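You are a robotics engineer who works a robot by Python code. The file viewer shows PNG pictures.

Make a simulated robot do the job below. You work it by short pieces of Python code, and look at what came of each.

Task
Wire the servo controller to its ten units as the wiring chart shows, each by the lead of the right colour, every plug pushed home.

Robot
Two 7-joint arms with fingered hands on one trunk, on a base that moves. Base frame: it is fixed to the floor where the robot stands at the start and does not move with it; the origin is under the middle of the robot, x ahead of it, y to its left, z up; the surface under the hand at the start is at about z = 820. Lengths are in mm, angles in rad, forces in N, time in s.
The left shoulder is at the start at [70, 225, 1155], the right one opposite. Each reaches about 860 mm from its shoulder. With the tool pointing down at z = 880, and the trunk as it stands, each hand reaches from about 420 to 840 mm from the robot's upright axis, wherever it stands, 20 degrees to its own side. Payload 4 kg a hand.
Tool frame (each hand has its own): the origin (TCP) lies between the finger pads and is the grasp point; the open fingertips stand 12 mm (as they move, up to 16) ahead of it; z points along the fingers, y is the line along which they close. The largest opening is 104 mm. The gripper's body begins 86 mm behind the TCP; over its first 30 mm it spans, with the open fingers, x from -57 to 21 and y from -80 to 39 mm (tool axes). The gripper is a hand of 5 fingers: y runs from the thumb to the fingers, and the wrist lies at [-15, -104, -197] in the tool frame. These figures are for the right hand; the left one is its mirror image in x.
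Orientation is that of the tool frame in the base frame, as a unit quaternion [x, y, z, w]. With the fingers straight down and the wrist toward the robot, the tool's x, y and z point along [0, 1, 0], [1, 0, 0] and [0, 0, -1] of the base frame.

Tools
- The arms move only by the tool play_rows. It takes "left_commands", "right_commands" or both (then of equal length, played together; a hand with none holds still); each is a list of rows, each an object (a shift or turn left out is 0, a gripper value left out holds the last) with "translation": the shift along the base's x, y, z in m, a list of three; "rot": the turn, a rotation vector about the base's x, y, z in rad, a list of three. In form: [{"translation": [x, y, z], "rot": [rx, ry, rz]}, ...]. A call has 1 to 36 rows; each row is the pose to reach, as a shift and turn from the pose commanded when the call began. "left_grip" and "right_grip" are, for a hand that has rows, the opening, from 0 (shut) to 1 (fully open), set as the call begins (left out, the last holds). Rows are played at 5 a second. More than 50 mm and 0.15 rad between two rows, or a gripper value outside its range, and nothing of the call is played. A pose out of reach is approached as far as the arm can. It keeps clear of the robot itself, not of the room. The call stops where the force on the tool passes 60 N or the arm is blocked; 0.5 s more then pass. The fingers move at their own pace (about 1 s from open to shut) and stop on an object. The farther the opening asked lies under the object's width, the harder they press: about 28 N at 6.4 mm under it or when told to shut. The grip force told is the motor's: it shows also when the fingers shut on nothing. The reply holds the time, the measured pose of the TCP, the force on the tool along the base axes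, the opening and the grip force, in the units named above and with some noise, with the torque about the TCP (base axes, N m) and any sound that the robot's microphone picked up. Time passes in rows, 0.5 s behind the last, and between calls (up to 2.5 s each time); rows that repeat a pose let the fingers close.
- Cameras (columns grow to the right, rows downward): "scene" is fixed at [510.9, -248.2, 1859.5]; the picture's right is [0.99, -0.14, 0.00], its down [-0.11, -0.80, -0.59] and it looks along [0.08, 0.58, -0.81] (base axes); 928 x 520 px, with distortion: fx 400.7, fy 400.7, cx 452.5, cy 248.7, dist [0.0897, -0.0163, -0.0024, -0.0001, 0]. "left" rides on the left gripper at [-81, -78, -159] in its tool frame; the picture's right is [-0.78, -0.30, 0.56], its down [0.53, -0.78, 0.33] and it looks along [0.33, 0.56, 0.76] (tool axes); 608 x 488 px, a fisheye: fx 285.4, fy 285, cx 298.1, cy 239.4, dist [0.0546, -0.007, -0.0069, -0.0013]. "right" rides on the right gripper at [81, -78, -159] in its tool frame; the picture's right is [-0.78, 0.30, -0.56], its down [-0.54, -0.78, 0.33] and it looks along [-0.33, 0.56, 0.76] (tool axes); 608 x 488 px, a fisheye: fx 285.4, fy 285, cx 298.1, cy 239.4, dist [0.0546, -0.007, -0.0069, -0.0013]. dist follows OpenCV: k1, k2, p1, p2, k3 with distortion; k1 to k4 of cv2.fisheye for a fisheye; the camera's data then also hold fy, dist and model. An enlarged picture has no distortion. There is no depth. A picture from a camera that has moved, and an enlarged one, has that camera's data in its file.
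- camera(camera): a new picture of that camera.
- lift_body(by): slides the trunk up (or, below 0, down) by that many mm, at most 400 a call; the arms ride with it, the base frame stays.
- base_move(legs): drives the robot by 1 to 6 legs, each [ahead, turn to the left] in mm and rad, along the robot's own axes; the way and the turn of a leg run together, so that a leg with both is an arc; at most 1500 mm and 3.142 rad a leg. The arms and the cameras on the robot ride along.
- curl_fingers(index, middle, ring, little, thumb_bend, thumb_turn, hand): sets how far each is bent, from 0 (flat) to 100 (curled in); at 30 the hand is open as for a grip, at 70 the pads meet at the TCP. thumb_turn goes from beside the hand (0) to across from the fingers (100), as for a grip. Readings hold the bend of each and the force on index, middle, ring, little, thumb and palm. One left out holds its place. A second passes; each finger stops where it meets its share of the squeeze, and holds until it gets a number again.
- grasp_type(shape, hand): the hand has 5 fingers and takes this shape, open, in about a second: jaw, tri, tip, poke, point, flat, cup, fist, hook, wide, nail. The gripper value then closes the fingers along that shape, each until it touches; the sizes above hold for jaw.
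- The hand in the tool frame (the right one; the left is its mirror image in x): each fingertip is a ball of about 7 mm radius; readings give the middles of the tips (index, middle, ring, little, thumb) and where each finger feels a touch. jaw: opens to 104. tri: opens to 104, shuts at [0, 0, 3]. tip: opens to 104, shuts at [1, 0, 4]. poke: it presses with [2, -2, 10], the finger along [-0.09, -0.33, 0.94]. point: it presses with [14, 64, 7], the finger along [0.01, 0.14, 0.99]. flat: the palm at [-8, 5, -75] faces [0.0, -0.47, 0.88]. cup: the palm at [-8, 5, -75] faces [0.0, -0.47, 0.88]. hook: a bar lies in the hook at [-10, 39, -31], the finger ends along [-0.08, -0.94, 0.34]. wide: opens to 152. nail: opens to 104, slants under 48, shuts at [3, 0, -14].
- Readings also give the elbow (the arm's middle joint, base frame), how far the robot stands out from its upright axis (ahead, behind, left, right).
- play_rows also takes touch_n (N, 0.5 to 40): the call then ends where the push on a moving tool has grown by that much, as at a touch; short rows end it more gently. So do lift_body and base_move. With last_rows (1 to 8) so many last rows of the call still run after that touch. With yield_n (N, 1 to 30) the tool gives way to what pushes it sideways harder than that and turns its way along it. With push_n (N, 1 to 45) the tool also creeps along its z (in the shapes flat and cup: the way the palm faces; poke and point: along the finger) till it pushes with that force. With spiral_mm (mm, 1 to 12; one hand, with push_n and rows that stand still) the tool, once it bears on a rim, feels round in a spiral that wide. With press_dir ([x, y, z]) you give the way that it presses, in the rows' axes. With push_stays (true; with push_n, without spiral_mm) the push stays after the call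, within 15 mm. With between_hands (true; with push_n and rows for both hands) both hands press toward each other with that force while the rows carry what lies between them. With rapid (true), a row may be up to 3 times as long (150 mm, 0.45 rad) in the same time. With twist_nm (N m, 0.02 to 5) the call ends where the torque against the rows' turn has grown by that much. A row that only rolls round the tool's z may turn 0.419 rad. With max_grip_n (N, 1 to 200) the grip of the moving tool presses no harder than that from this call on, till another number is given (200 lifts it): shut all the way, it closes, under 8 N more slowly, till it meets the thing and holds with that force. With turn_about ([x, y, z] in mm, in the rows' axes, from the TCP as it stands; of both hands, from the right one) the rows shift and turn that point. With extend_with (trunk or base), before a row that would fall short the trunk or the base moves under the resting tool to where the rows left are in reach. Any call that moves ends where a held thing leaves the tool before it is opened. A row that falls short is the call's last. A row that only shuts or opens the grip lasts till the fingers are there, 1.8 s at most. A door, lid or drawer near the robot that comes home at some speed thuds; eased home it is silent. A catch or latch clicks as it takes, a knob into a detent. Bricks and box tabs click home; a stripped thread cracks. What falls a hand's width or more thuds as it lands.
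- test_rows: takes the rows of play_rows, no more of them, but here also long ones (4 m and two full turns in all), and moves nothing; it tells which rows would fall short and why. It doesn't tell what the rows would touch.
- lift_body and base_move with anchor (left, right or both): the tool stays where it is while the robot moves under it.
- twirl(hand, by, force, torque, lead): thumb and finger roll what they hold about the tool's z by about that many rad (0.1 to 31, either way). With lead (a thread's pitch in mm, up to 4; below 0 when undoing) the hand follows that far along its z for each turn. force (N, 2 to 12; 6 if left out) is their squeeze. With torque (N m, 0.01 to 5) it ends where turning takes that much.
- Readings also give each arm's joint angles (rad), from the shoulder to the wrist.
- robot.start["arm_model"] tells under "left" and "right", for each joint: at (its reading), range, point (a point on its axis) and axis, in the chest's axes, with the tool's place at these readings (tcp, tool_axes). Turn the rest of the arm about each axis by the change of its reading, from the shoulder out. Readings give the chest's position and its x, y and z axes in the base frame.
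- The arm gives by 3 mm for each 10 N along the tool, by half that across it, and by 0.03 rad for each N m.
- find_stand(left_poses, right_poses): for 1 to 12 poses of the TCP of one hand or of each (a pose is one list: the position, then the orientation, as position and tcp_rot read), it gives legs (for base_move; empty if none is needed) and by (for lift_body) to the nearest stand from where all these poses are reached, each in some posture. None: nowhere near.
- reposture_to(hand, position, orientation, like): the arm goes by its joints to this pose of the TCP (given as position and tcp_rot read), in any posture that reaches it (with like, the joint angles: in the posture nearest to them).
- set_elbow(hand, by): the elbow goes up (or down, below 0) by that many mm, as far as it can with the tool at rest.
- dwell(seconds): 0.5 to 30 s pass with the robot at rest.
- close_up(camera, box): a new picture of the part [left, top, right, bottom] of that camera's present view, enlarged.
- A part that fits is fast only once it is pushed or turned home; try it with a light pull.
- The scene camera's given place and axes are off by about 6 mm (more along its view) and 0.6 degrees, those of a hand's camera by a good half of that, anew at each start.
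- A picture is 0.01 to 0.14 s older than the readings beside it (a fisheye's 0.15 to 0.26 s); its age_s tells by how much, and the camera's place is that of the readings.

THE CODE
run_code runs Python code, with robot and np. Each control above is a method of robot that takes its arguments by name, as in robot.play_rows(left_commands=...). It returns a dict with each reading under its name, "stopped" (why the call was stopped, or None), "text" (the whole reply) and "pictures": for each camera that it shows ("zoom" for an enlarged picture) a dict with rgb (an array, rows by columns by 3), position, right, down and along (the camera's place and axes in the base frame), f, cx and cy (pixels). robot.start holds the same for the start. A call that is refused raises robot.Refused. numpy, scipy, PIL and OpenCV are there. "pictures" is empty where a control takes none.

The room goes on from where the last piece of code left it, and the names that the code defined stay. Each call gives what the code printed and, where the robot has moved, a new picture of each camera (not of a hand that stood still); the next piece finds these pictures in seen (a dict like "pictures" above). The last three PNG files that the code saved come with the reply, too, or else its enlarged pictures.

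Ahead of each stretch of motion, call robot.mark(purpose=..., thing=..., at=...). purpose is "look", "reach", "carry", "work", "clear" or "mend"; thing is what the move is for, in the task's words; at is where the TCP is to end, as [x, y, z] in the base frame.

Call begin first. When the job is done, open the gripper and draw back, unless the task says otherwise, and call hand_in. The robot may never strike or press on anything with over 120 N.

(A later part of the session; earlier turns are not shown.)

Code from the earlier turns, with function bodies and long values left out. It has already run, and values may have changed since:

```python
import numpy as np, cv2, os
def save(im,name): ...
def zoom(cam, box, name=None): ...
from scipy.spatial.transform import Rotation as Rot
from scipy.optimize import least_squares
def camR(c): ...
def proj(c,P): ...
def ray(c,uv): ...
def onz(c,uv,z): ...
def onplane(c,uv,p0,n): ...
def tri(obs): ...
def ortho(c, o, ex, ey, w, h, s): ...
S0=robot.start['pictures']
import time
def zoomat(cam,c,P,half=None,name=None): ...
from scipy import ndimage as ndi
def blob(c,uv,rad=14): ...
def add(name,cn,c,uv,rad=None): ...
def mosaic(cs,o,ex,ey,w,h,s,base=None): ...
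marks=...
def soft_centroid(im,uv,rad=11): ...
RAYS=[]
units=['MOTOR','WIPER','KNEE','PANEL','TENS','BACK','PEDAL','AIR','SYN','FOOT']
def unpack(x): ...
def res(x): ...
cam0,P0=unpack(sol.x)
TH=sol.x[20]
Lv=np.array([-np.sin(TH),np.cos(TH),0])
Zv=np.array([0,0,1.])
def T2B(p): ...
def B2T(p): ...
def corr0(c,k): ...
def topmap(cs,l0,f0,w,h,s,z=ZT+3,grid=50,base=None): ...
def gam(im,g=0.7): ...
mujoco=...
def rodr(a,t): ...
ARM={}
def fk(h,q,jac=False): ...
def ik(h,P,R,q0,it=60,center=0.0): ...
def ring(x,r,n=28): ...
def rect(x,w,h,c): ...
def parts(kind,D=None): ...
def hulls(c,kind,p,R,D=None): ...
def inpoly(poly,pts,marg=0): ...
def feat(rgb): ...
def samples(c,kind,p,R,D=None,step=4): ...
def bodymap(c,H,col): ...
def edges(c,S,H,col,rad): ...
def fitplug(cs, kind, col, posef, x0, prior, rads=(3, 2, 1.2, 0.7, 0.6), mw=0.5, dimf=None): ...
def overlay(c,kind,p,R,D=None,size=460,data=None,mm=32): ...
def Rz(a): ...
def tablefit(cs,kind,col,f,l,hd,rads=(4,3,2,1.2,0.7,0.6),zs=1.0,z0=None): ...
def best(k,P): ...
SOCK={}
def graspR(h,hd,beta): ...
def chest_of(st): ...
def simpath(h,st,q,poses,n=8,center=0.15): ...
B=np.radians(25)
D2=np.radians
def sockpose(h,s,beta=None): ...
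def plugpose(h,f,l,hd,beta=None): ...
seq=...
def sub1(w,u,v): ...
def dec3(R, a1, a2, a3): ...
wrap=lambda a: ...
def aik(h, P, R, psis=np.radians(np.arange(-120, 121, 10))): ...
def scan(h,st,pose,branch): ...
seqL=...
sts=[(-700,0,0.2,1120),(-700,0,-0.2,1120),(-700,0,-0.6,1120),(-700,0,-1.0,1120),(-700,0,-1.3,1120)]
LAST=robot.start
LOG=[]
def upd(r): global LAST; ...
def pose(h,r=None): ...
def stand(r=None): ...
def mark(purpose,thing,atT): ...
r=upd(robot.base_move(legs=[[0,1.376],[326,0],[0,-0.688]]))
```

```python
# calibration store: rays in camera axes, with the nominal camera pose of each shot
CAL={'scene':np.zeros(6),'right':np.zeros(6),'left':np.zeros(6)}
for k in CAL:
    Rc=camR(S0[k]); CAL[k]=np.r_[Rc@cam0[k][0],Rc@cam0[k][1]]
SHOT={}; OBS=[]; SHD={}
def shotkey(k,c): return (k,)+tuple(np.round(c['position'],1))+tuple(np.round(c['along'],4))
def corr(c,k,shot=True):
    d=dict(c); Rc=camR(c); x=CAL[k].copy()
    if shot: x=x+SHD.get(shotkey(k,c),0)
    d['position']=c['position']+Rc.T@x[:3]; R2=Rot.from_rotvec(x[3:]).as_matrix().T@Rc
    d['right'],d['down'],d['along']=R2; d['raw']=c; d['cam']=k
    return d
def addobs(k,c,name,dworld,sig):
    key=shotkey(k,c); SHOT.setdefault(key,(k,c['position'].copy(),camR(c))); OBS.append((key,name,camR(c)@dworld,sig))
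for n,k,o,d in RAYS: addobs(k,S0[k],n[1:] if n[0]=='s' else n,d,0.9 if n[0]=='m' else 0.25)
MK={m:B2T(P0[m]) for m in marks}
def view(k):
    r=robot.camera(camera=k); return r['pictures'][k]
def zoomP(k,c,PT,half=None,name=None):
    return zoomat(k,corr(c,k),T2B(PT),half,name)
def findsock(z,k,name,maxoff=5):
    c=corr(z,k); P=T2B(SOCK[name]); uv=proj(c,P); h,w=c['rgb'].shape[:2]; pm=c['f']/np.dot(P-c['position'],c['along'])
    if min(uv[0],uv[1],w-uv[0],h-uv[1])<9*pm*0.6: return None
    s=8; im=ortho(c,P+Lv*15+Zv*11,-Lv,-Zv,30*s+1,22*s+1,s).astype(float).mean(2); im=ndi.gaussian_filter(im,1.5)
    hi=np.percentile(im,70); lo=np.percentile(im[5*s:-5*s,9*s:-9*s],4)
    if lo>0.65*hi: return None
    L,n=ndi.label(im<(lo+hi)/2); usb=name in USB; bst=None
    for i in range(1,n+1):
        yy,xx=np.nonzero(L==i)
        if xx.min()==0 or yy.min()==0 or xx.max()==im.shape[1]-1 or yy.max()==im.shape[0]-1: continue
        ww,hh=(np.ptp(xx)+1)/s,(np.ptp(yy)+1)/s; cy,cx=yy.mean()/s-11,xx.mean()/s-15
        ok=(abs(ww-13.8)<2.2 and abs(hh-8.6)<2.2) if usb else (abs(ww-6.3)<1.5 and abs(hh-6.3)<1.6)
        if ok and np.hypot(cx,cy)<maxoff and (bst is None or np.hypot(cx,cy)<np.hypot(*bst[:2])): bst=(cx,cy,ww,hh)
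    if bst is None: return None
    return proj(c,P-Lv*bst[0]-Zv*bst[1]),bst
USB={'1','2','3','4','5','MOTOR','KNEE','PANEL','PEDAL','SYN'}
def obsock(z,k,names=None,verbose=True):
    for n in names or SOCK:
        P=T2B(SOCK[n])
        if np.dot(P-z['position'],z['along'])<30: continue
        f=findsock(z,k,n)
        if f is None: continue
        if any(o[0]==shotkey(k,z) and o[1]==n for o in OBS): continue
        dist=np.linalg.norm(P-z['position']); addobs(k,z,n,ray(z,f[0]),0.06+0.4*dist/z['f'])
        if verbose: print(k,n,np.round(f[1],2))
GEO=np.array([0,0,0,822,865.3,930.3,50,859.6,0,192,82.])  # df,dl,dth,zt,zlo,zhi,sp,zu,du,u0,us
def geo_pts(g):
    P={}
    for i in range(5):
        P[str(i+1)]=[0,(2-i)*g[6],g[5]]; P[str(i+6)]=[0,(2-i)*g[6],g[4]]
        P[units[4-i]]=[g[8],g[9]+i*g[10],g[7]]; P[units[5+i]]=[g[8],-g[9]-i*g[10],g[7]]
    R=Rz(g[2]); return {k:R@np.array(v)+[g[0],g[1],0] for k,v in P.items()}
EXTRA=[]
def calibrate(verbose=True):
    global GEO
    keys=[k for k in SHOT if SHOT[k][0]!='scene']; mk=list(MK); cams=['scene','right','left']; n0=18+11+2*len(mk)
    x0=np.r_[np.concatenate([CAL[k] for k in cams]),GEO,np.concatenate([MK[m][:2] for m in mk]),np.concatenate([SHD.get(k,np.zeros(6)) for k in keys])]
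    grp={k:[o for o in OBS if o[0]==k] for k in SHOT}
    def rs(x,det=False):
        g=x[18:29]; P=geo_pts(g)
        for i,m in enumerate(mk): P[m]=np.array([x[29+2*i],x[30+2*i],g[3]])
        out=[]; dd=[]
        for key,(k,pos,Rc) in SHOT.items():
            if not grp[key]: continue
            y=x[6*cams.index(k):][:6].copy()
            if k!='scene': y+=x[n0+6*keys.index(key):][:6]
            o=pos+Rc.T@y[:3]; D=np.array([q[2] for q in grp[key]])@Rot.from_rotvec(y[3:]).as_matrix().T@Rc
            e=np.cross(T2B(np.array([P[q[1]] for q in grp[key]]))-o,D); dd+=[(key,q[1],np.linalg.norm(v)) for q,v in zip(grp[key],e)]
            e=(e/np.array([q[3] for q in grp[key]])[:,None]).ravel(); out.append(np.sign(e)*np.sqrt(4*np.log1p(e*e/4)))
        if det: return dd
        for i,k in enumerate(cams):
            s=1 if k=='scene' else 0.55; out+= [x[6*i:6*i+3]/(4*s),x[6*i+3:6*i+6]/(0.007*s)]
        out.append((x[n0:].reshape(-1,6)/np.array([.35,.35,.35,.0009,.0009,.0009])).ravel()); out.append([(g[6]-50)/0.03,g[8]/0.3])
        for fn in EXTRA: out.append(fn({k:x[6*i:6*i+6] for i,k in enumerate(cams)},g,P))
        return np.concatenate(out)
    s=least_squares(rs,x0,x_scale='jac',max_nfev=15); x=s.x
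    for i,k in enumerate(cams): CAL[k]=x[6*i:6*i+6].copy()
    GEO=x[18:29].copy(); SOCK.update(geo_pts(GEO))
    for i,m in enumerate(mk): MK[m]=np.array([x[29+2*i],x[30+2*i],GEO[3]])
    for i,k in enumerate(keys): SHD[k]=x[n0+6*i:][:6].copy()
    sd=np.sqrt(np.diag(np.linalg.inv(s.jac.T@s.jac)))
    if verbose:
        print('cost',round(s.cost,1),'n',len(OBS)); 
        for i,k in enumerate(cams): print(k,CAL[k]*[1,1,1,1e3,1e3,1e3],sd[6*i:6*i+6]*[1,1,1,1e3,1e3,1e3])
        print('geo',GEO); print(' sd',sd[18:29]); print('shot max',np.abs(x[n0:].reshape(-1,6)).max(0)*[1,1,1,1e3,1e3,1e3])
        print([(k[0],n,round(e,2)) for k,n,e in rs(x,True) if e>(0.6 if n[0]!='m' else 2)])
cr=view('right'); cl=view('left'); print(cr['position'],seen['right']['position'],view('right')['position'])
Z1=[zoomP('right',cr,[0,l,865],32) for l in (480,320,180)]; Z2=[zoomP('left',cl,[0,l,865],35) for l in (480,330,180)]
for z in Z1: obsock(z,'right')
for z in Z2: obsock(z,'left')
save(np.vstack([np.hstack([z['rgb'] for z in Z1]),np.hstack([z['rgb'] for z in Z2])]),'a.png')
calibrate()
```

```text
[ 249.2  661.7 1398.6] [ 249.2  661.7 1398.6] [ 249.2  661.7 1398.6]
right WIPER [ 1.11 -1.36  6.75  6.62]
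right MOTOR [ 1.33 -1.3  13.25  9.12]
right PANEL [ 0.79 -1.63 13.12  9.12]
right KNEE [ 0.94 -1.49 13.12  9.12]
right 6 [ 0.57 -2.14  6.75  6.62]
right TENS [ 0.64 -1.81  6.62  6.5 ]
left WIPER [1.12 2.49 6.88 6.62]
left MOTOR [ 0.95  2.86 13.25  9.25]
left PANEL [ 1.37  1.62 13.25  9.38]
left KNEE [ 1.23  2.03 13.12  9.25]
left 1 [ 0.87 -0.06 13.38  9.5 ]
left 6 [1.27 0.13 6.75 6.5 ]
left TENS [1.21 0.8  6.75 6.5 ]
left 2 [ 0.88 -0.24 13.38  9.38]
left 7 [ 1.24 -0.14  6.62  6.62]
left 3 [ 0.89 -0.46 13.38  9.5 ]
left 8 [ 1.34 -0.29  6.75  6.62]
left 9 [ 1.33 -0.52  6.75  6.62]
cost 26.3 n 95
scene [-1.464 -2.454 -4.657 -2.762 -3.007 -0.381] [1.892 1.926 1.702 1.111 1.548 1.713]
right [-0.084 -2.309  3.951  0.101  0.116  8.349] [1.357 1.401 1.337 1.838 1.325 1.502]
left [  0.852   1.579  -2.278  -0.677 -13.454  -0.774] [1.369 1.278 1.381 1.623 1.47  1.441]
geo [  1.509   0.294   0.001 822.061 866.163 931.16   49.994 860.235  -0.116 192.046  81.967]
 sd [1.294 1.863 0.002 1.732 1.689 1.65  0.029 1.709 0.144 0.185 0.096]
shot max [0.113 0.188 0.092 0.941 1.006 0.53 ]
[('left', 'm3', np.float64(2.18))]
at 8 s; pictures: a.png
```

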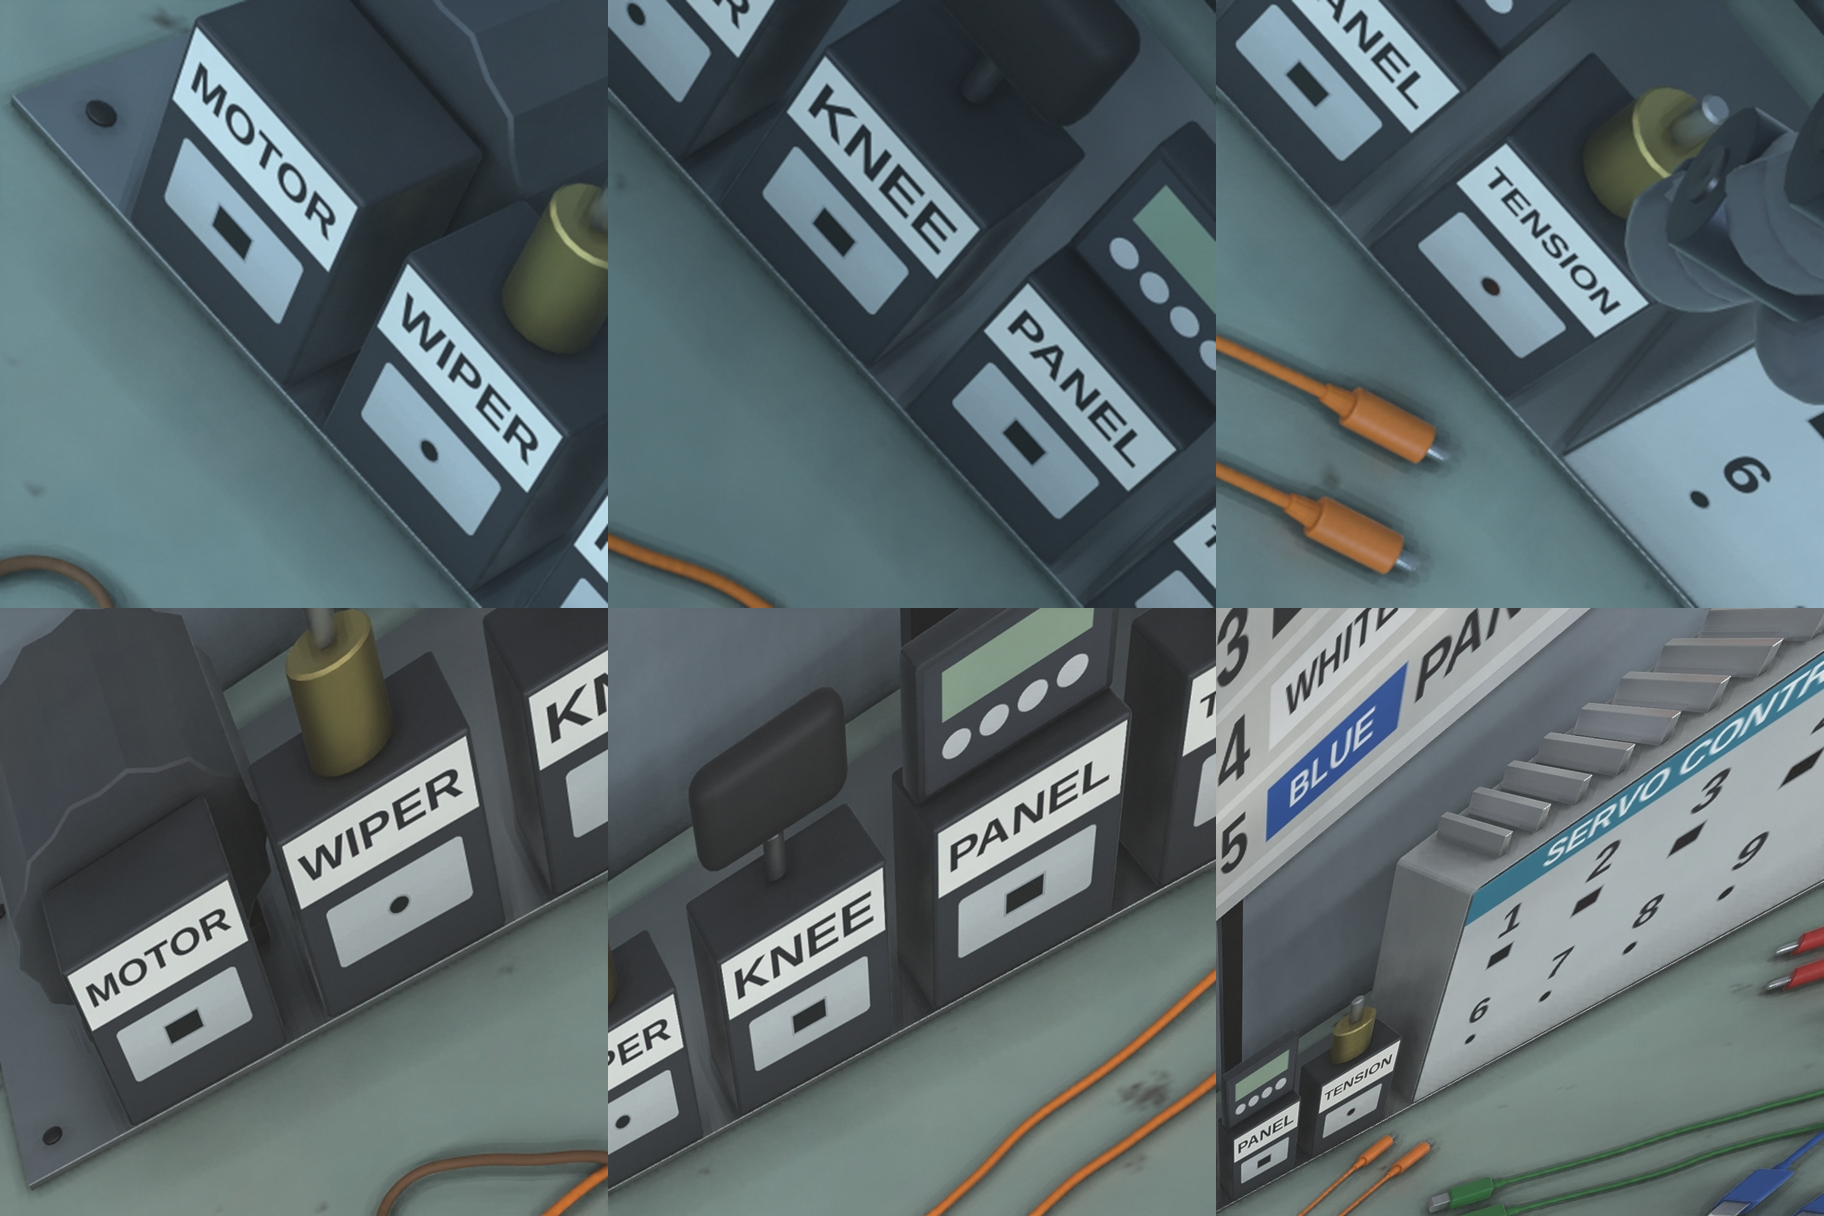

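```python
import shutil, sys
print([ (c,shutil.which(c)) for c in ('gcc','cc','g++','clang','tcc')], mujoco.__version__, sys.executable)
b=lambda x,y:(-100-x/3.2,-40-y/3.2)
a=lambda x,y:(700-x/1.1,100-y/1.1)
# polylines (l,f), from the front of plug 1 to the front of plug 2
TR={
'red':[a(848,170),a(873,184),b(0,92),b(150,180),b(350,305),b(435,345),b(590,450),b(715,545),b(815,597),b(920,655),b(1000,730),b(1020,785),b(1000,832),b(965,845),b(915,820),b(785,720),b(655,640),b(570,565),b(370,435),b(265,388),b(0,232),a(850,218),a(826,205)],
'pink':[a(828,266),a(855,273),b(0,362),b(180,393),b(270,388),b(400,420),b(480,440),b(590,450),b(775,482),b(915,503),b(1015,545),b(1110,565),b(1145,610),b(1140,665),b(1080,697),b(975,665),b(790,625),b(690,582),b(575,560),b(400,540),b(250,500),b(0,458),a(845,307),a(817,305)],
'black':[a(1173,565),a(1158,540),b(770,1050),b(675,900),b(590,815),b(545,740),b(400,540),b(345,445),b(265,355),b(155,185),b(135,100),b(160,58),b(200,50),b(320,165),b(400,280),b(470,400),b(590,560),b(710,730),b(790,855),b(900,1020),a(1192,512),a(1208,538)],
'blue':[a(694,412),a(720,398),a(810,347),a(880,318),b(50,465),b(185,388),b(260,352),b(400,280),b(520,210),b(640,185),b(690,215),b(690,275),b(600,350),b(470,395),b(345,450),b(250,503),b(20,622),a(830,392),a(770,422),a(735,437),a(709,449)],
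'purple':[a(1407,475),a(1383,459),b(1440,875),b(1235,730),b(1140,650),b(1015,540),b(935,475),b(850,412),b(685,292),b(580,205),b(528,125),b(540,72),b(590,52),b(720,112),b(810,205),b(930,325),b(1025,395),b(1120,480),b(1240,555),b(1320,630),b(1440,715),a(1413,428),a(1435,445)],
'yellow':[b(1070,180),b(1012,237),b(930,325),b(850,412),b(775,482),b(715,545),b(655,635),b(545,740),b(500,790),b(455,850),b(320,960),a(950,528),a(942,548),a(955,566),a(985,558),b(435,1040),b(520,940),b(605,830),b(660,760),b(720,700),b(815,590),b(915,505),b(1025,395),b(1090,335),b(1152,283)],
'white':[a(882,484),a(911,479),b(130,935),b(320,893),b(455,850),b(590,808),b(720,750),b(785,722),b(975,665),b(1105,622),b(1220,590),b(1285,610),b(1300,665),b(1240,725),b(1020,785),b(915,820),b(790,850),b(675,897),b(520,942),b(385,992),a(960,508),a(918,518),a(889,523)],
'green':[a(580,277),a(608,284),a(720,314),a(810,345),a(900,378),a(990,393),a(1022,412),a(1020,437),a(997,443),a(900,418),a(835,388),a(740,354),a(600,326),a(571,319)],
'orange':[a(583,149),a(556,160),a(440,205),a(400,234),a(325,256),a(262,280),a(170,322),a(158,345),a(180,362),a(250,343),a(305,318),a(355,288),a(460,247),a(570,198),a(598,187)],
'brown':[a(551,565),a(530,543),a(460,478),a(335,368),a(305,320),a(262,280),a(245,235),a(258,216),a(285,226),a(325,256),a(355,288),a(430,365),a(520,470),a(560,512),a(580,534)]}
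TR={k:np.array(v) for k,v in TR.items()}
for k,v in TR.items(): print(k,np.linalg.norm(np.diff(v,axis=0),axis=1).sum().round())
def crossings(A,Bq):
    out=[]
    for i in range(len(A)-1):
        for j in range(len(Bq)-1):
            M=np.array([A[i+1]-A[i],Bq[j]-Bq[j+1]]).T
            if abs(np.linalg.det(M))<1e-9: continue
            s,t=np.linalg.solve(M,Bq[j]-A[i])
            if 0<=s<1 and 0<=t<1: out.append((i+s,j+t,A[i]+s*(A[i+1]-A[i])))
    return out
ks=list(TR)
for i,p in enumerate(ks):
    for q in ks[i+1:]:
        c=crossings(TR[p],TR[q])
        if c: print(p,q,[tuple(int(round(u)) for u in x[2]) for x in c])
```

```text
red 865.0
pink 864.0
black 850.0
blue 863.0
purple 847.0
yellow 847.0
white 858.0
green 871.0
orange 871.0
brown 850.0
red pink [(-284, -181), (-386, -244), (-275, -214), (-183, -161)]
red black [(-148, -97), (-237, -149), (-298, -234), (-198, -168)]
red blue [(-210, -135), (-255, -161), (-217, -177), (-172, -155)]
red yellow [(-323, -210), (-353, -226), (-329, -255), (-304, -239)]
red white [(-394, -251), (-419, -285), (-346, -265), (-386, -296)]
pink black [(-194, -164), (-257, -178), (-285, -216), (-225, -209)]
pink blue [(-155, -163), (-228, -172), (-179, -197), (-115, -186)]
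pink purple [(-420, -211), (-457, -243)]
pink yellow [(-342, -191), (-386, -197), (-316, -222), (-346, -235)]
pink white [(-458, -231), (-405, -248)]
black blue [(-209, -180), (-182, -150), (-225, -128), (-246, -164)]
black yellow [(-289, -299), (-270, -271), (-302, -241), (-319, -264)]
black white [(-310, -321), (-283, -293), (-326, -274), (-346, -306)]
blue purple [(-280, -102), (-312, -129)]
blue green [(-5, -233), (-39, -214), (-100, -237), (-61, -254)]
purple yellow [(-394, -190), (-366, -169), (-391, -142), (-391, -142), (-420, -163)]
purple white [(-485, -267), (-446, -234)]
yellow white [(-242, -306), (-242, -306), (-182, -359), (-262, -335), (-300, -286)]
orange brown [(462, -155), (405, -133), (462, -155), (424, -190), (377, -162)]
at 8 s; pictures: none, as the robot has not moved
```

```python
import pickle, subprocess
from scipy.optimize import lsq_linear
from scipy.interpolate import splprep, splev
OVER={('red','pink'):[(-284,-181,0),(-386,-244,0),(-275,-214,0),(-183,-161,0)],('red','black'):[(-148,-97,1)],
('red','blue'):[(-210,-135,0),(-255,-161,1),(-217,-177,1),(-172,-155,1)],('red','yellow'):[(-323,-210,1),(-353,-226,0),(-329,-255,0),(-304,-239,1)],
('red','white'):[(-394,-251,1),(-419,-285,1),(-346,-265,0),(-386,-296,0)],('pink','black'):[(-194,-164,1),(-257,-178,0),(-285,-216,0),(-225,-209,0)],
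('pink','blue'):[(-155,-163,0),(-228,-172,0),(-179,-197,1),(-115,-186,1)],('pink','purple'):[(0,0,0)],('pink','yellow'):[(-342,-191,0),(-386,-197,1),(-316,-222,1),(-346,-235,0)],
('pink','white'):[(0,0,1)],('black','blue'):[(-209,-180,0),(-182,-150,0),(-225,-128,1),(-246,-164,1)],('black','yellow'):[(-289,-299,1),(-270,-271,1),(-302,-241,1),(-319,-264,0)],
('black','white'):[(-310,-321,0),(-283,-293,0),(-326,-274,1),(-346,-306,1)],('blue','purple'):[(0,0,1)],('blue','green'):[(0,0,1)],('purple','yellow'):[(0,0,0)],
('purple','white'):[(-485,-267,0),(-446,-234,1)],('yellow','white'):[(-242,-306,0),(-182,-359,0),(-262,-335,1),(-300,-286,0)],('orange','brown'):[(462,-155,1),(405,-133,0),(424,-190,0),(377,-162,0)]}
N=50; ND={}; PL={}
for k,v in TR.items():
    d0=(v[0]-v[1])/np.linalg.norm(v[0]-v[1]); d1=(v[-1]-v[-2])/np.linalg.norm(v[-1]-v[-2])
    w=v[1:-1]; s=np.r_[0,np.cumsum(np.linalg.norm(np.diff(w,axis=0),axis=1))]; t=np.linspace(0,s[-1],N)
    ND[k]=np.c_[np.interp(t,s,w[:,0]),np.interp(t,s,w[:,1])]
    PL[k]=[(v[1]+d0*13.4,d0),(v[-2]+d1*13.4,d1)]
cons=[]
for (p,q),lst in OVER.items():
    for s,t,pt in crossings(ND[p],ND[q]):
        o=min(lst,key=lambda u:np.hypot(u[0]-pt[0],u[1]-pt[1]))[2]; row=np.zeros(10*N); sg=1 if o else -1
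        row[ks.index(p)*N+int(s)]+=sg*(1-s%1); row[ks.index(p)*N+int(s)+1]+=sg*(s%1); row[ks.index(q)*N+int(t)]-=sg*(1-t%1); row[ks.index(q)*N+int(t)+1]-=sg*(t%1); cons.append(row)
from scipy.optimize import linprog
lp=linprog(np.ones(10*N),A_ub=-np.array(cons),b_ub=-4.6*np.ones(len(cons)),bounds=(2,40)); print(lp.status,lp.x.max() if lp.status==0 else None)
ZN=lp.x.reshape(10,N)
os.makedirs('rope',exist_ok=True)
pickle.dump(dict(ND={k:np.c_[ND[k][:,1],ND[k][:,0],ZN[i]] for i,k in enumerate(ks)},PL=PL,SOCK={k:v-[0,0,822] for k,v in SOCK.items()}),open('rope/init.pkl','wb'))
open('rope/sim.py','w').write(r'''
import numpy as np, mujoco, pickle, sys, time, json
I=pickle.load(open('rope/init.pkl','rb')); ND=I['ND']; PL=I['PL']; SOCK=I['SOCK']; ks=list(ND)
BAR={'orange','pink','purple','red','brown'}
def build(mu=0.5):
    B='';F='';E='';T=''
    for k in ks:
        n=ND[k]/1000; names=[];vs=[]
        for e in (0,1):
            c,d=PL[k][e]; hd=np.arctan2(d[0],d[1]); pos='%f %f 0.0065'%(c[1]/1000,c[0]/1000); q='%f 0 0 %f'%(np.cos(hd/2),np.sin(hd/2))
            g='<geom type="capsule" size="0.0064" fromto="-0.008 0 0 0.008 0 0" mass="0.004"/>' if k in BAR else '<geom type="box" size="0.0133 0.0084 0.006" mass="0.005"/>'
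            B+=f'<body name="{k}p{e}" pos="{pos}" quat="{q}"><joint type="free" damping="0.00002" armature="0.000001"/>{g}<geom type="capsule" size="0.003" fromto="0.01 0 0 0.02 0 0" mass="0.0005"/></body><body name="{k}m{e}" mocap="true" pos="{pos}" quat="{q}"/>'
            E+=f'<weld name="{k}w{e}" body1="{k}m{e}" body2="{k}p{e}" active="false" solref="0.004 1" solimp="0.99 0.99 0.001" torquescale="0.05"/>'
        for i in range(len(n)):
            if i in (0,1,len(n)-2,len(n)-1):
                e=int(i>1); names.append(f'{k}p{e}'); vs.append('-0.0134 0 0' if i in(0,len(n)-1) else '-0.026 0 0')
            else:
                B+=f'<body name="{k}{i}" pos="%f %f %f"><inertial pos="0 0 0" mass="0.0004" diaginertia="1e-8 1e-8 1e-8"/>'%tuple(n[i])+''.join(f'<joint type="slide" axis="{a}" damping="0.002"/>' for a in('1 0 0','0 1 0','0 0 1'))+'</body>'; names.append(f'{k}{i}'); vs.append('0 0 0')
        F+=f'<flex name="{k}" dim="1" radius="0.0022" body="{" ".join(names)}" vertex="{" ".join(vs)}" element="'+' '.join(f'{i} {i+1}' for i in range(len(n)-1))+f'"><contact friction="{mu}" condim="3" solref="0.004 1" solimp="0.98 0.995 0.001" selfcollide="none" internal="false"/></flex>'
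        E+=f'<flex flex="{k}" solref="0.004 1" solimp="0.995 0.995 0.001"/>'
    xml=f"""<mujoco><option timestep="0.002" integrator="implicitfast" solver="Newton" iterations="4" ls_iterations="8" tolerance="1e-6" jacobian="sparse"/><size memory="200M"/>
    <default><geom friction="{mu}" solref="0.004 1"/></default><worldbody><geom type="plane" size="2 2 0.1"/><geom type="box" pos="0.1 0 0.04" size="0.1 0.56 0.04"/><geom type="box" pos="0.1 0 0.08" size="0.1 0.135 0.08"/>{B}</worldbody><deformable>{F}</deformable><equality>{E}</equality></mujoco>"""
    return mujoco.MjModel.from_xml_string(xml)
def run(plan,tag,mu=0.5,kb=0.25):
    m=build(mu); d=mujoco.MjData(m); mujoco.mj_forward(m,d); N=len(ND[ks[0]])
    vb=m.flex_vertbodyid; free=m.body_dofnum[vb]==3; da=(m.body_dofadr[vb[free]][:,None]+np.arange(3)).ravel()
    def step():
        X=d.flexvert_xpos.reshape(10,N,3); C=(X[:,:-2]-2*X[:,1:-1]+X[:,2:])*kb*10; Fo=np.zeros_like(X); Fo[:,:-2]-=C; Fo[:,1:-1]+=2*C; Fo[:,2:]-=C
        d.qfrc_applied[da]=Fo.reshape(-1,3)[free].ravel(); mujoco.mj_step(m,d)
    out=[]
    def snap(a,f): out.append(dict(a=a,f=f,X=d.flexvert_xpos.reshape(10,N,3).copy()*1000,P={(k,e):(d.body(f'{k}p{e}').xpos.copy()*1000,d.body(f'{k}p{e}').xmat.reshape(3,3).copy()) for k in ks for e in(0,1)},t=time.time()-t0)); pickle.dump(out,open(f'rope/{tag}.pkl','wb'))
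    t0=time.time()
    for _ in range(100): step()
    snap('start',0)
    for act in plan:
        k,e,s=act[:3]; b=d.body(f'{k}p{e}'); mi=m.body(f'{k}m{e}').mocapid[0]; w=m.equality(f'{k}w{e}').id
        p0=b.xpos.copy(); q0=b.xquat.copy(); R=b.xmat.reshape(3,3); hd=np.arctan2(R[1,0],R[0,0]); d.mocap_pos[mi]=p0; d.mocap_quat[mi]=q0; d.eq_active[w]=1
        g=SOCK[s]/1000; H=max(0.06,g[2]); pts=[p0,np.array([min(p0[0],-0.06),p0[1],H])]+[np.array(v)/1000 for v in (act[3] if len(act)>3 else [])]+[np.array([-0.07,g[1],H]),g+[-0.04,0,0],g+[-0.0245,0,0]]
        pts=np.array(pts); S=np.r_[0,np.cumsum(np.linalg.norm(np.diff(pts,axis=0),axis=1))]; n=int(S[-1]/0.35/0.002); fm=[]
        for i in range(n+60):
            u=min(1,i/n)*S[-1]; d.mocap_pos[mi]=[np.interp(u,S,pts[:,j]) for j in range(3)]; a=-hd*np.clip((u-S[1])/(S[-3]-S[1]+1e-9),0,1)
            q=np.zeros(4); mujoco.mju_mulQuat(q,np.array([np.cos(a/2),0,0,np.sin(a/2)]),q0); d.mocap_quat[mi]=q; step()
            if i%5==0:
                ix=np.nonzero((d.efc_type[:d.ne]==0)&(d.efc_id[:d.ne]==w))[0]; fm.append(np.linalg.norm(d.efc_force[ix[:3]]))
        snap(act[:3],float(np.convolve(fm,np.ones(10)/10,'valid').max()))
if __name__=='__main__':
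    a=json.loads(sys.argv[2]); run(a,sys.argv[1],*[float(v) for v in sys.argv[3:]])
''')
import json
def launch(tag,plan,*a): return subprocess.Popen([sys.executable,'rope/sim.py',tag,json.dumps(plan)]+[str(v) for v in a],stdout=open(f'rope/{tag}.log','w'),stderr=subprocess.STDOUT,env=dict(os.environ,OMP_NUM_THREADS='1',OPENBLAS_NUM_THREADS='1'))
pr=launch('t0',[['red',1,'9']]); time.sleep(40); print(open('rope/t0.log').read()[-1500:],pr.poll())
if os.path.exists('rope/t0.pkl'): print([(o['a'],o['f'],o['t']) for o in pickle.load(open('rope/t0.pkl','rb'))])
```

```text
0 18.109406896550198
WARNING: Nan, Inf or huge value in QACC at DOF 904. The simulation is unstable. Time = 0.1700.

 0
[('start', 0, 2.710455894470215), (['red', 1, '9'], 9.217660099616733, 7.3247809410095215)]
at 8 s; pictures: none, as the robot has not moved
```

```python
src=open('rope/sim.py').read()
src=src.replace('iterations="4" ls_iterations="8"','iterations="12" ls_iterations="20"').replace('solref="0.004 1"','solref="0.006 1"').replace('armature="0.000001"','armature="0.000003"')
open('rope/sim.py','w').write(src)
RGB=dict(orange=(240,130,40),brown=(120,70,40),red=(220,30,30),pink=(255,140,200),purple=(130,50,200),yellow=(230,200,20),green=(30,150,50),blue=(40,80,230),black=(10,10,10),white=(255,255,255))
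def plot(o,s=0.55):
    W,H=int(1300*s),int(540*s); im=np.full((H,W,3),(130,155,145),np.uint8); px=lambda p:(int((650-p[1])*s*16),int((20-p[0])*s*16))
    cv2.line(im,(0,int(20*s)),(W,int(20*s)),(60,60,60),1); cv2.line(im,(0,int(480*s)),(W,int(480*s)),(0,200,255),1)
    seg=[((X[i,2]+X[i+1,2])/2,k,X[i],X[i+1],2) for k,X in zip(ks,o['X']) for i in range(len(X)-1)]
    seg+=[(p[2],k[0],p-R[:,0]*10,p+R[:,0]*14,7) for k,(p,R) in o['P'].items()]
    for z,k,p,q,w in sorted(seg,key=lambda u:u[0]): cv2.line(im,px(p),px(q),RGB[k],w,cv2.LINE_AA,4)
    cv2.putText(im,'%s F=%.1f'%(o['a'],o['f']),(5,H-8),0,0.5,(0,0,0),1); return im
def sheet(tag,idx=None,name='a.png',cols=2,s=0.55):
    o=pickle.load(open(f'rope/{tag}.pkl','rb')); o=[o[i] for i in idx if i<len(o)] if idx else o; ims=[plot(x,s) for x in o]; ims+=[ims[0]*0]*(-len(ims)%cols)
    save(np.vstack([np.hstack(ims[i:i+cols]) for i in range(0,len(ims),cols)]),name)
pr=launch('t0',[['red',1,'9'],['pink',0,'7'],['pink',1,'AIR']])
for _ in range(100):
    time.sleep(1)
    if pr.poll() is not None: break
print(open('rope/t0.log').read()[-1500:],pr.poll())
print([(o['a'],o['f'],o['t']) for o in pickle.load(open('rope/t0.pkl','rb'))]); sheet('t0')
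```

```text
None
[('start', 0, 23.670517683029175)]
at 8 s; pictures: a.png
```

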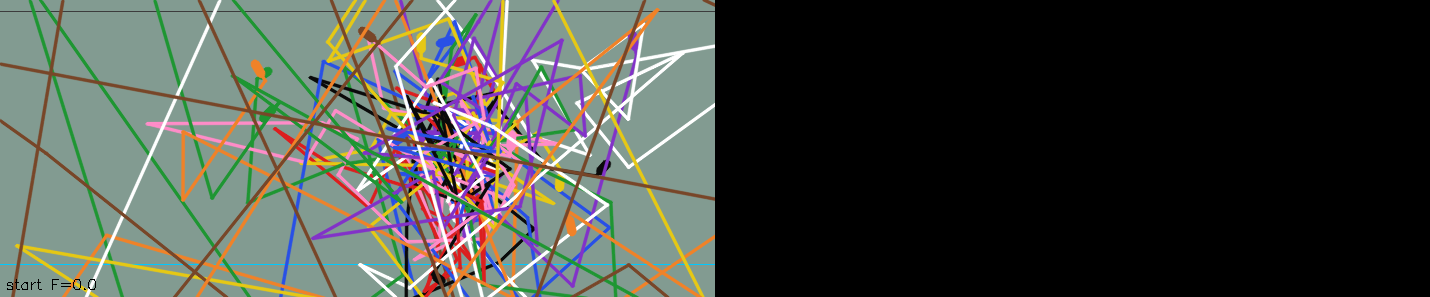

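```python
pr.kill()
src=open('rope/sim.py').read()
src=src.replace("        X=d.flexvert_xpos.reshape(10,N,3); C=","        mujoco.mj_step1(m,d); X=d.flexvert_xpos.reshape(10,N,3); C=").replace("ravel(); mujoco.mj_step(m,d)","ravel(); mujoco.mj_step2(m,d)").replace('integrator="implicitfast"','integrator="Euler"')
src=src.replace("n=ND[k]/1000; names=[];vs=[]","n=ND[k]/1000; names=[];vs=[]; bit=1<<(ks.index(k)+1); ct=f'contype=\"{bit}\" conaffinity=\"{2047-bit}\"'")
src=src.replace("            B+=f'<body name=\"{k}p{e}\"","            g=g.replace('<geom','<geom '+ct)\n            B+=f'<body name=\"{k}p{e}\"").replace('{g}<geom type="capsule" size="0.003"','{g}<geom {ct} type="capsule" size="0.003"').replace('<contact friction','<contact {ct} friction')
open('rope/sim.py','w').write(src)
def wait(prs,T=100):
    for _ in range(T):
        time.sleep(1)
        if all(p.poll() is not None for p in prs): return True
    return False
pr=launch('t0',[['red',1,'9'],['pink',0,'7'],['pink',1,'AIR']]); wait([pr])
print(open('rope/t0.log').read()[-1500:],pr.poll())
print([(o['a'],o['f'],o['t']) for o in pickle.load(open('rope/t0.pkl','rb'))]); sheet('t0')
```

```text
0
[('start', 0, 5.5065577030181885), (['red', 1, '9'], 0.2044212309669322, 16.41770076751709), (['pink', 0, '7'], 0.23666810525472032, 37.96950101852417), (['pink', 1, 'AIR'], 1.0559983888862663, 53.935771465301514)]
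at 8 s; pictures: a.png
```

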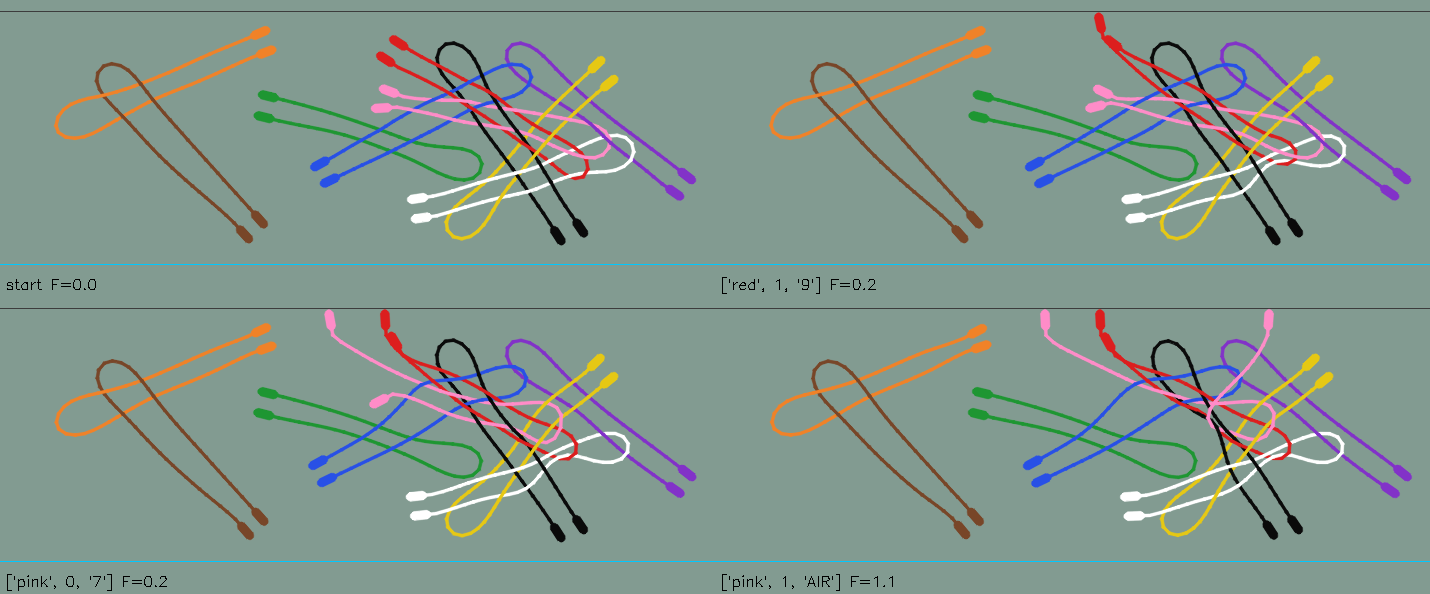

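```python
def P_(s): return [[u.split(':')[0][:-1],int(u.split(':')[0][-1]),u.split(':')[1]] for u in s.split()]
PLANS={'A':P_('red0:9 pink0:7 pink1:AIR red1:FOOT yellow1:PEDAL purple1:8 green0:SYN orange0:6 orange1:BACK brown1:10 brown0:TENS green1:2 blue1:5 blue0:PANEL white1:4 white0:KNEE yellow0:1 black0:3 black1:MOTOR purple0:WIPER'),
'B':P_('red0:9 red1:FOOT pink0:7 pink1:AIR yellow1:PEDAL purple0:8 orange0:6 orange1:BACK brown1:10 brown0:TENS green0:2 green1:SYN yellow0:1 black1:3 blue1:5 blue0:PANEL white0:4 white1:KNEE purple1:WIPER black0:MOTOR')}
def report(tag):
    o=pickle.load(open(f'rope/{tag}.pkl','rb'))
    for i in range(1,len(o)):
        k,e,s=o[i]['a']; p,R=o[i-1]['P'][(k,e)]; X=o[i-1]['X']; t=np.linspace(0,1,5)[:,None,None,None]; XX=(X[:,:-1]*(1-t)+X[:,1:]*t)
        dmin=1e9;who=''
        for j,kk in enumerate(ks):
            Q=XX[:,j]
            if kk==k: Q=Q[:,6:] if e==0 else Q[:,:-6]
            q=(Q.reshape(-1,3)-p)@R; dd=np.hypot(np.clip(np.abs(q[:,0])-10,0,None),q[:,1]).min()
            if dd<dmin: dmin,who=dd,kk
        print('%-22s F=%5.1f  at f%5.0f l%5.0f z%3.0f hd%5.0f roll%5.0f  clear %3.0f %s'%(o[i]['a'],o[i]['f'],*p,np.degrees(np.arctan2(R[1,0],R[0,0])),np.degrees(np.arctan2(R[2,1],R[2,2])),dmin,who))
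prs=[launch(t,p) for t,p in PLANS.items()]; print(wait(prs,280))
for t in PLANS: print(t); report(t)
```

```text
False
A
['red', 0, '9']        F=  0.2  at f  -58 l  -76 z  6 hd   57 roll   -1  clear  38 red
['pink', 0, '7']       F=  0.3  at f -147 l  -57 z  6 hd   63 roll  -16  clear  17 pink
['pink', 1, 'AIR']     F=  1.0  at f -168 l  -41 z  6 hd  116 roll   61  clear  10 blue
['red', 1, 'FOOT']     F=  0.5  at f  -89 l  -44 z  6 hd   41 roll  -41  clear   8 pink
['yellow', 1, 'PEDAL'] F=  1.0  at f -130 l -457 z  6 hd  -51 roll    0  clear  37 purple
['purple', 1, '8']     F=  0.1  at f -297 l -600 z  6 hd -130 roll  -28  clear  39 purple
['green', 0, 'SYN']    F=  1.1  at f -154 l  164 z  6 hd   77 roll    0  clear  40 green
['orange', 0, '6']     F=  0.1  at f  -63 l  157 z  6 hd  -44 roll  -93  clear   3 orange
['orange', 1, 'BACK']  F=  0.3  at f  -49 l  172 z  6 hd  -85 roll  137  clear  34 orange
B
['red', 0, '9']        F=  0.2  at f  -58 l  -76 z  6 hd   57 roll   -1  clear  38 red
['red', 1, 'FOOT']     F=  0.3  at f  -89 l  -50 z  6 hd   52 roll   -9  clear  38 red
['pink', 0, '7']       F=  0.3  at f -154 l -139 z  7 hd   93 roll  -22  clear   7 blue
['pink', 1, 'AIR']     F=  1.1  at f -164 l  -40 z  6 hd  126 roll   88  clear   1 green
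['yellow', 1, 'PEDAL'] F=  0.8  at f -131 l -455 z  6 hd  -51 roll    0  clear  35 purple
['purple', 0, '8']     F=  0.2  at f -327 l -578 z  6 hd -127 roll  -24  clear  35 purple
['orange', 0, '6']     F=  0.1  at f  -57 l  163 z  6 hd  -48 roll -162  clear  14 orange
['orange', 1, 'BACK']  F=  0.3  at f  -54 l  171 z  6 hd  -83 roll -177  clear  41 orange
['brown', 1, '10']     F=  0.2  at f -536 l  161 z  6 hd  -32 roll -169  clear  66 brown
at 8 s; pictures: none, as the robot has not moved
```

```python
print(wait(prs,280))
sheet('A',[4,6,7,9,11,13,15,17],'a.png')
```

```text
False
at 8 s; pictures: a.png
```

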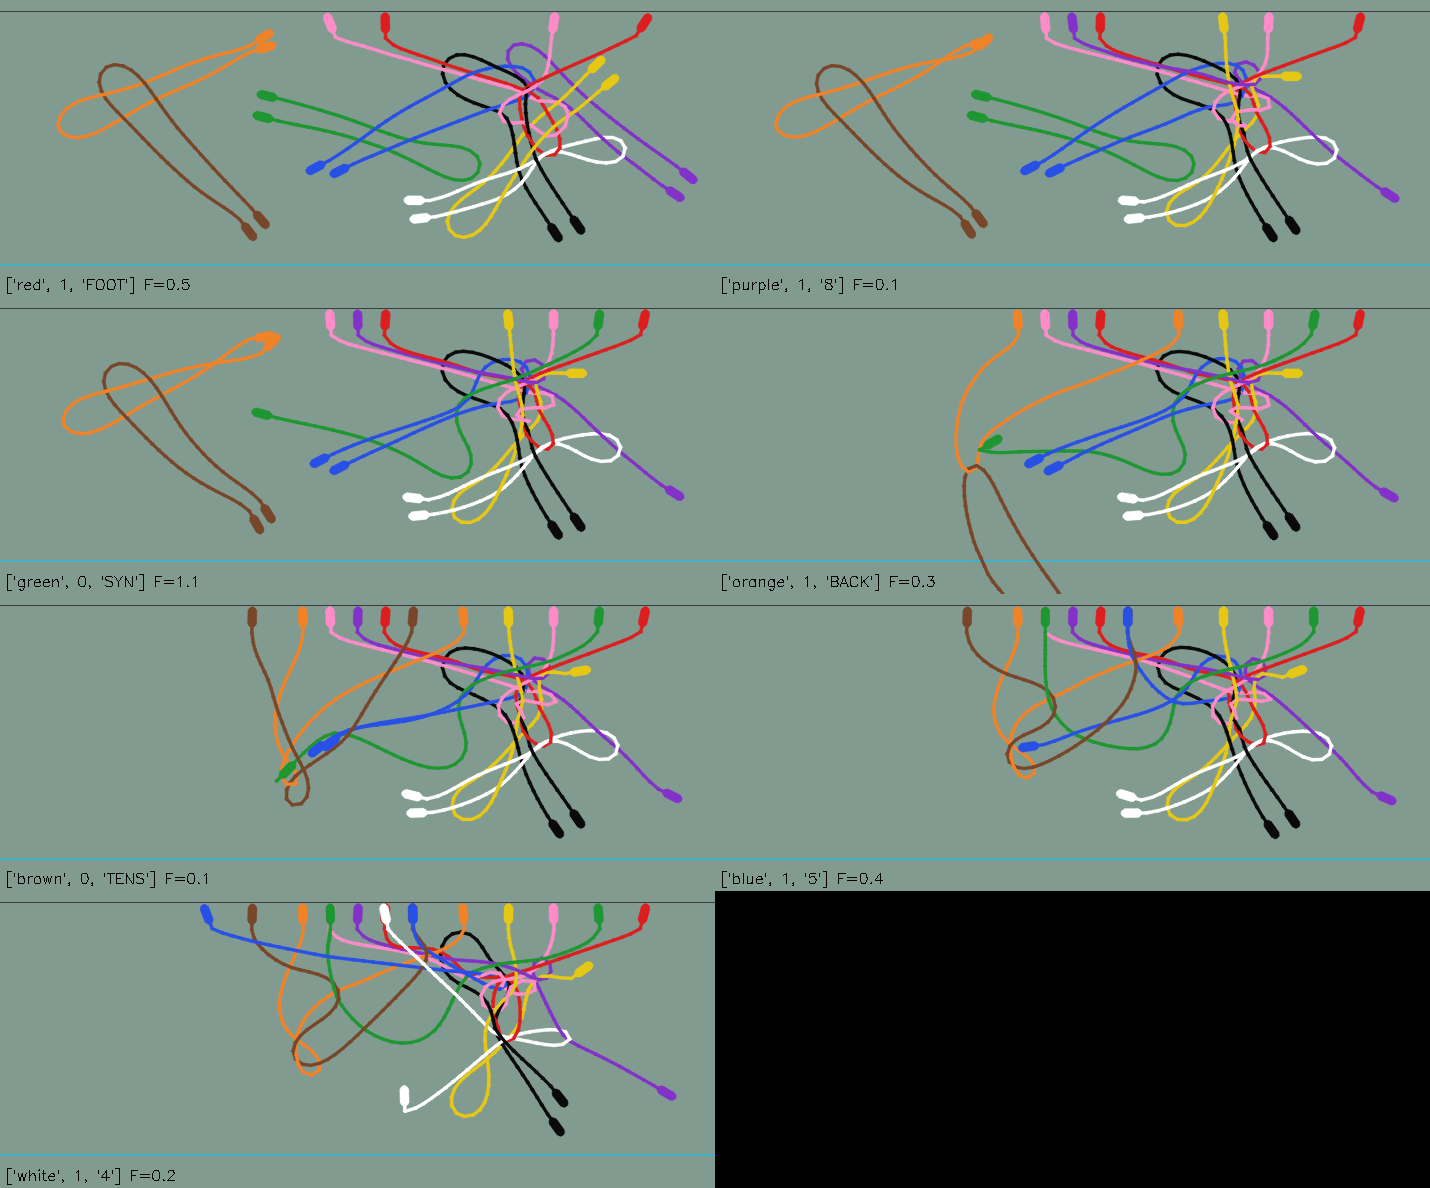

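```python
print(wait(prs,280))
for t in PLANS: print(t); report(t)
sheet('A',[16,18,19,20],'a.png'); sheet('B',[6,8,10,12,14,16,18,20],'b.png')
```

```text
False
A
['red', 0, '9']        F=  0.2  at f  -58 l  -76 z  6 hd   57 roll   -1  clear  38 red
['pink', 0, '7']       F=  0.3  at f -147 l  -57 z  6 hd   63 roll  -16  clear  17 pink
['pink', 1, 'AIR']     F=  1.0  at f -168 l  -41 z  6 hd  116 roll   61  clear  10 blue
['red', 1, 'FOOT']     F=  0.5  at f  -89 l  -44 z  6 hd   41 roll  -41  clear   8 pink
['yellow', 1, 'PEDAL'] F=  1.0  at f -130 l -457 z  6 hd  -51 roll    0  clear  37 purple
['purple', 1, '8']     F=  0.1  at f -297 l -600 z  6 hd -130 roll  -28  clear  39 purple
['green', 0, 'SYN']    F=  1.1  at f -154 l  164 z  6 hd   77 roll    0  clear  40 green
['orange', 0, '6']     F=  0.1  at f  -63 l  157 z  6 hd  -44 roll  -93  clear   3 orange
['orange', 1, 'BACK']  F=  0.3  at f  -49 l  172 z  6 hd  -85 roll  137  clear  34 orange
['brown', 1, '10']     F=  0.2  at f -593 l   89 z  7 hd   61 roll  140  clear  49 brown
['brown', 0, 'TENS']   F=  0.1  at f -675 l  -22 z  6 hd   20 roll   25  clear  49 brown
['green', 1, '2']      F=  0.1  at f -301 l  130 z 11 hd  -45 roll    0  clear   2 orange
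['blue', 1, '5']       F=  0.4  at f -256 l   41 z  6 hd  151 roll    0  clear   0 brown
['blue', 0, 'PANEL']   F=  0.5  at f -257 l   79 z  6 hd   98 roll    0  clear  11 orange
['white', 1, '4']      F=  0.2  at f -378 l -108 z  6 hd   90 roll    0  clear  21 white
['white', 0, 'KNEE']   F=  0.4  at f -354 l  -85 z  6 hd    1 roll   -0  clear  75 white
['yellow', 0, '1']     F=  0.3  at f -123 l -408 z  6 hd  -56 roll    0  clear  32 red
['black', 0, '3']      F=  0.2  at f -392 l -347 z  6 hd -144 roll   -0  clear  95 black
B
['red', 0, '9']        F=  0.2  at f  -58 l  -76 z  6 hd   57 roll   -1  clear  38 red
['red', 1, 'FOOT']     F=  0.3  at f  -89 l  -50 z  6 hd   52 roll   -9  clear  38 red
['pink', 0, '7']       F=  0.3  at f -154 l -139 z  7 hd   93 roll  -22  clear   7 blue
['pink', 1, 'AIR']     F=  1.1  at f -164 l  -40 z  6 hd  126 roll   88  clear   1 green
['yellow', 1, 'PEDAL'] F=  0.8  at f -131 l -455 z  6 hd  -51 roll    0  clear  35 purple
['purple', 0, '8']     F=  0.2  at f -327 l -578 z  6 hd -127 roll  -24  clear  35 purple
['orange', 0, '6']     F=  0.1  at f  -57 l  163 z  6 hd  -48 roll -162  clear  14 orange
['orange', 1, 'BACK']  F=  0.3  at f  -54 l  171 z  6 hd  -83 roll -177  clear  41 orange
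['brown', 1, '10']     F=  0.2  at f -536 l  161 z  6 hd  -32 roll -169  clear  66 brown
['brown', 0, 'TENS']   F=  0.1  at f -675 l   29 z  6 hd   18 roll  101  clear  49 brown
['green', 0, '2']      F=  0.1  at f -191 l  155 z  6 hd  -17 roll   -0  clear  11 orange
['green', 1, 'SYN']    F=  0.2  at f -204 l  156 z  6 hd  -11 roll   -0  clear  10 orange
['yellow', 0, '1']     F=  0.4  at f -108 l -428 z  6 hd  -38 roll    0  clear  11 red
['black', 1, '3']      F=  0.5  at f -331 l -343 z  6 hd -137 roll   -0  clear  28 black
['blue', 1, '5']       F=  0.2  at f -322 l   69 z  6 hd  106 roll    0  clear  52 orange
['blue', 0, 'PANEL']   F=  0.7  at f -230 l   91 z  6 hd  125 roll   -0  clear   6 orange
['white', 0, '4']      F=  0.1  at f -473 l   55 z  6 hd  -49 roll    0  clear  51 white
['white', 1, 'KNEE']   F=  0.2  at f -442 l  -26 z  6 hd  -39 roll    0  clear  52 white
['purple', 1, 'WIPER'] F=  0.2  at f -293 l -656 z  6 hd   19 roll -127  clear  41 purple
at 8 s; pictures: a.png, b.png
```

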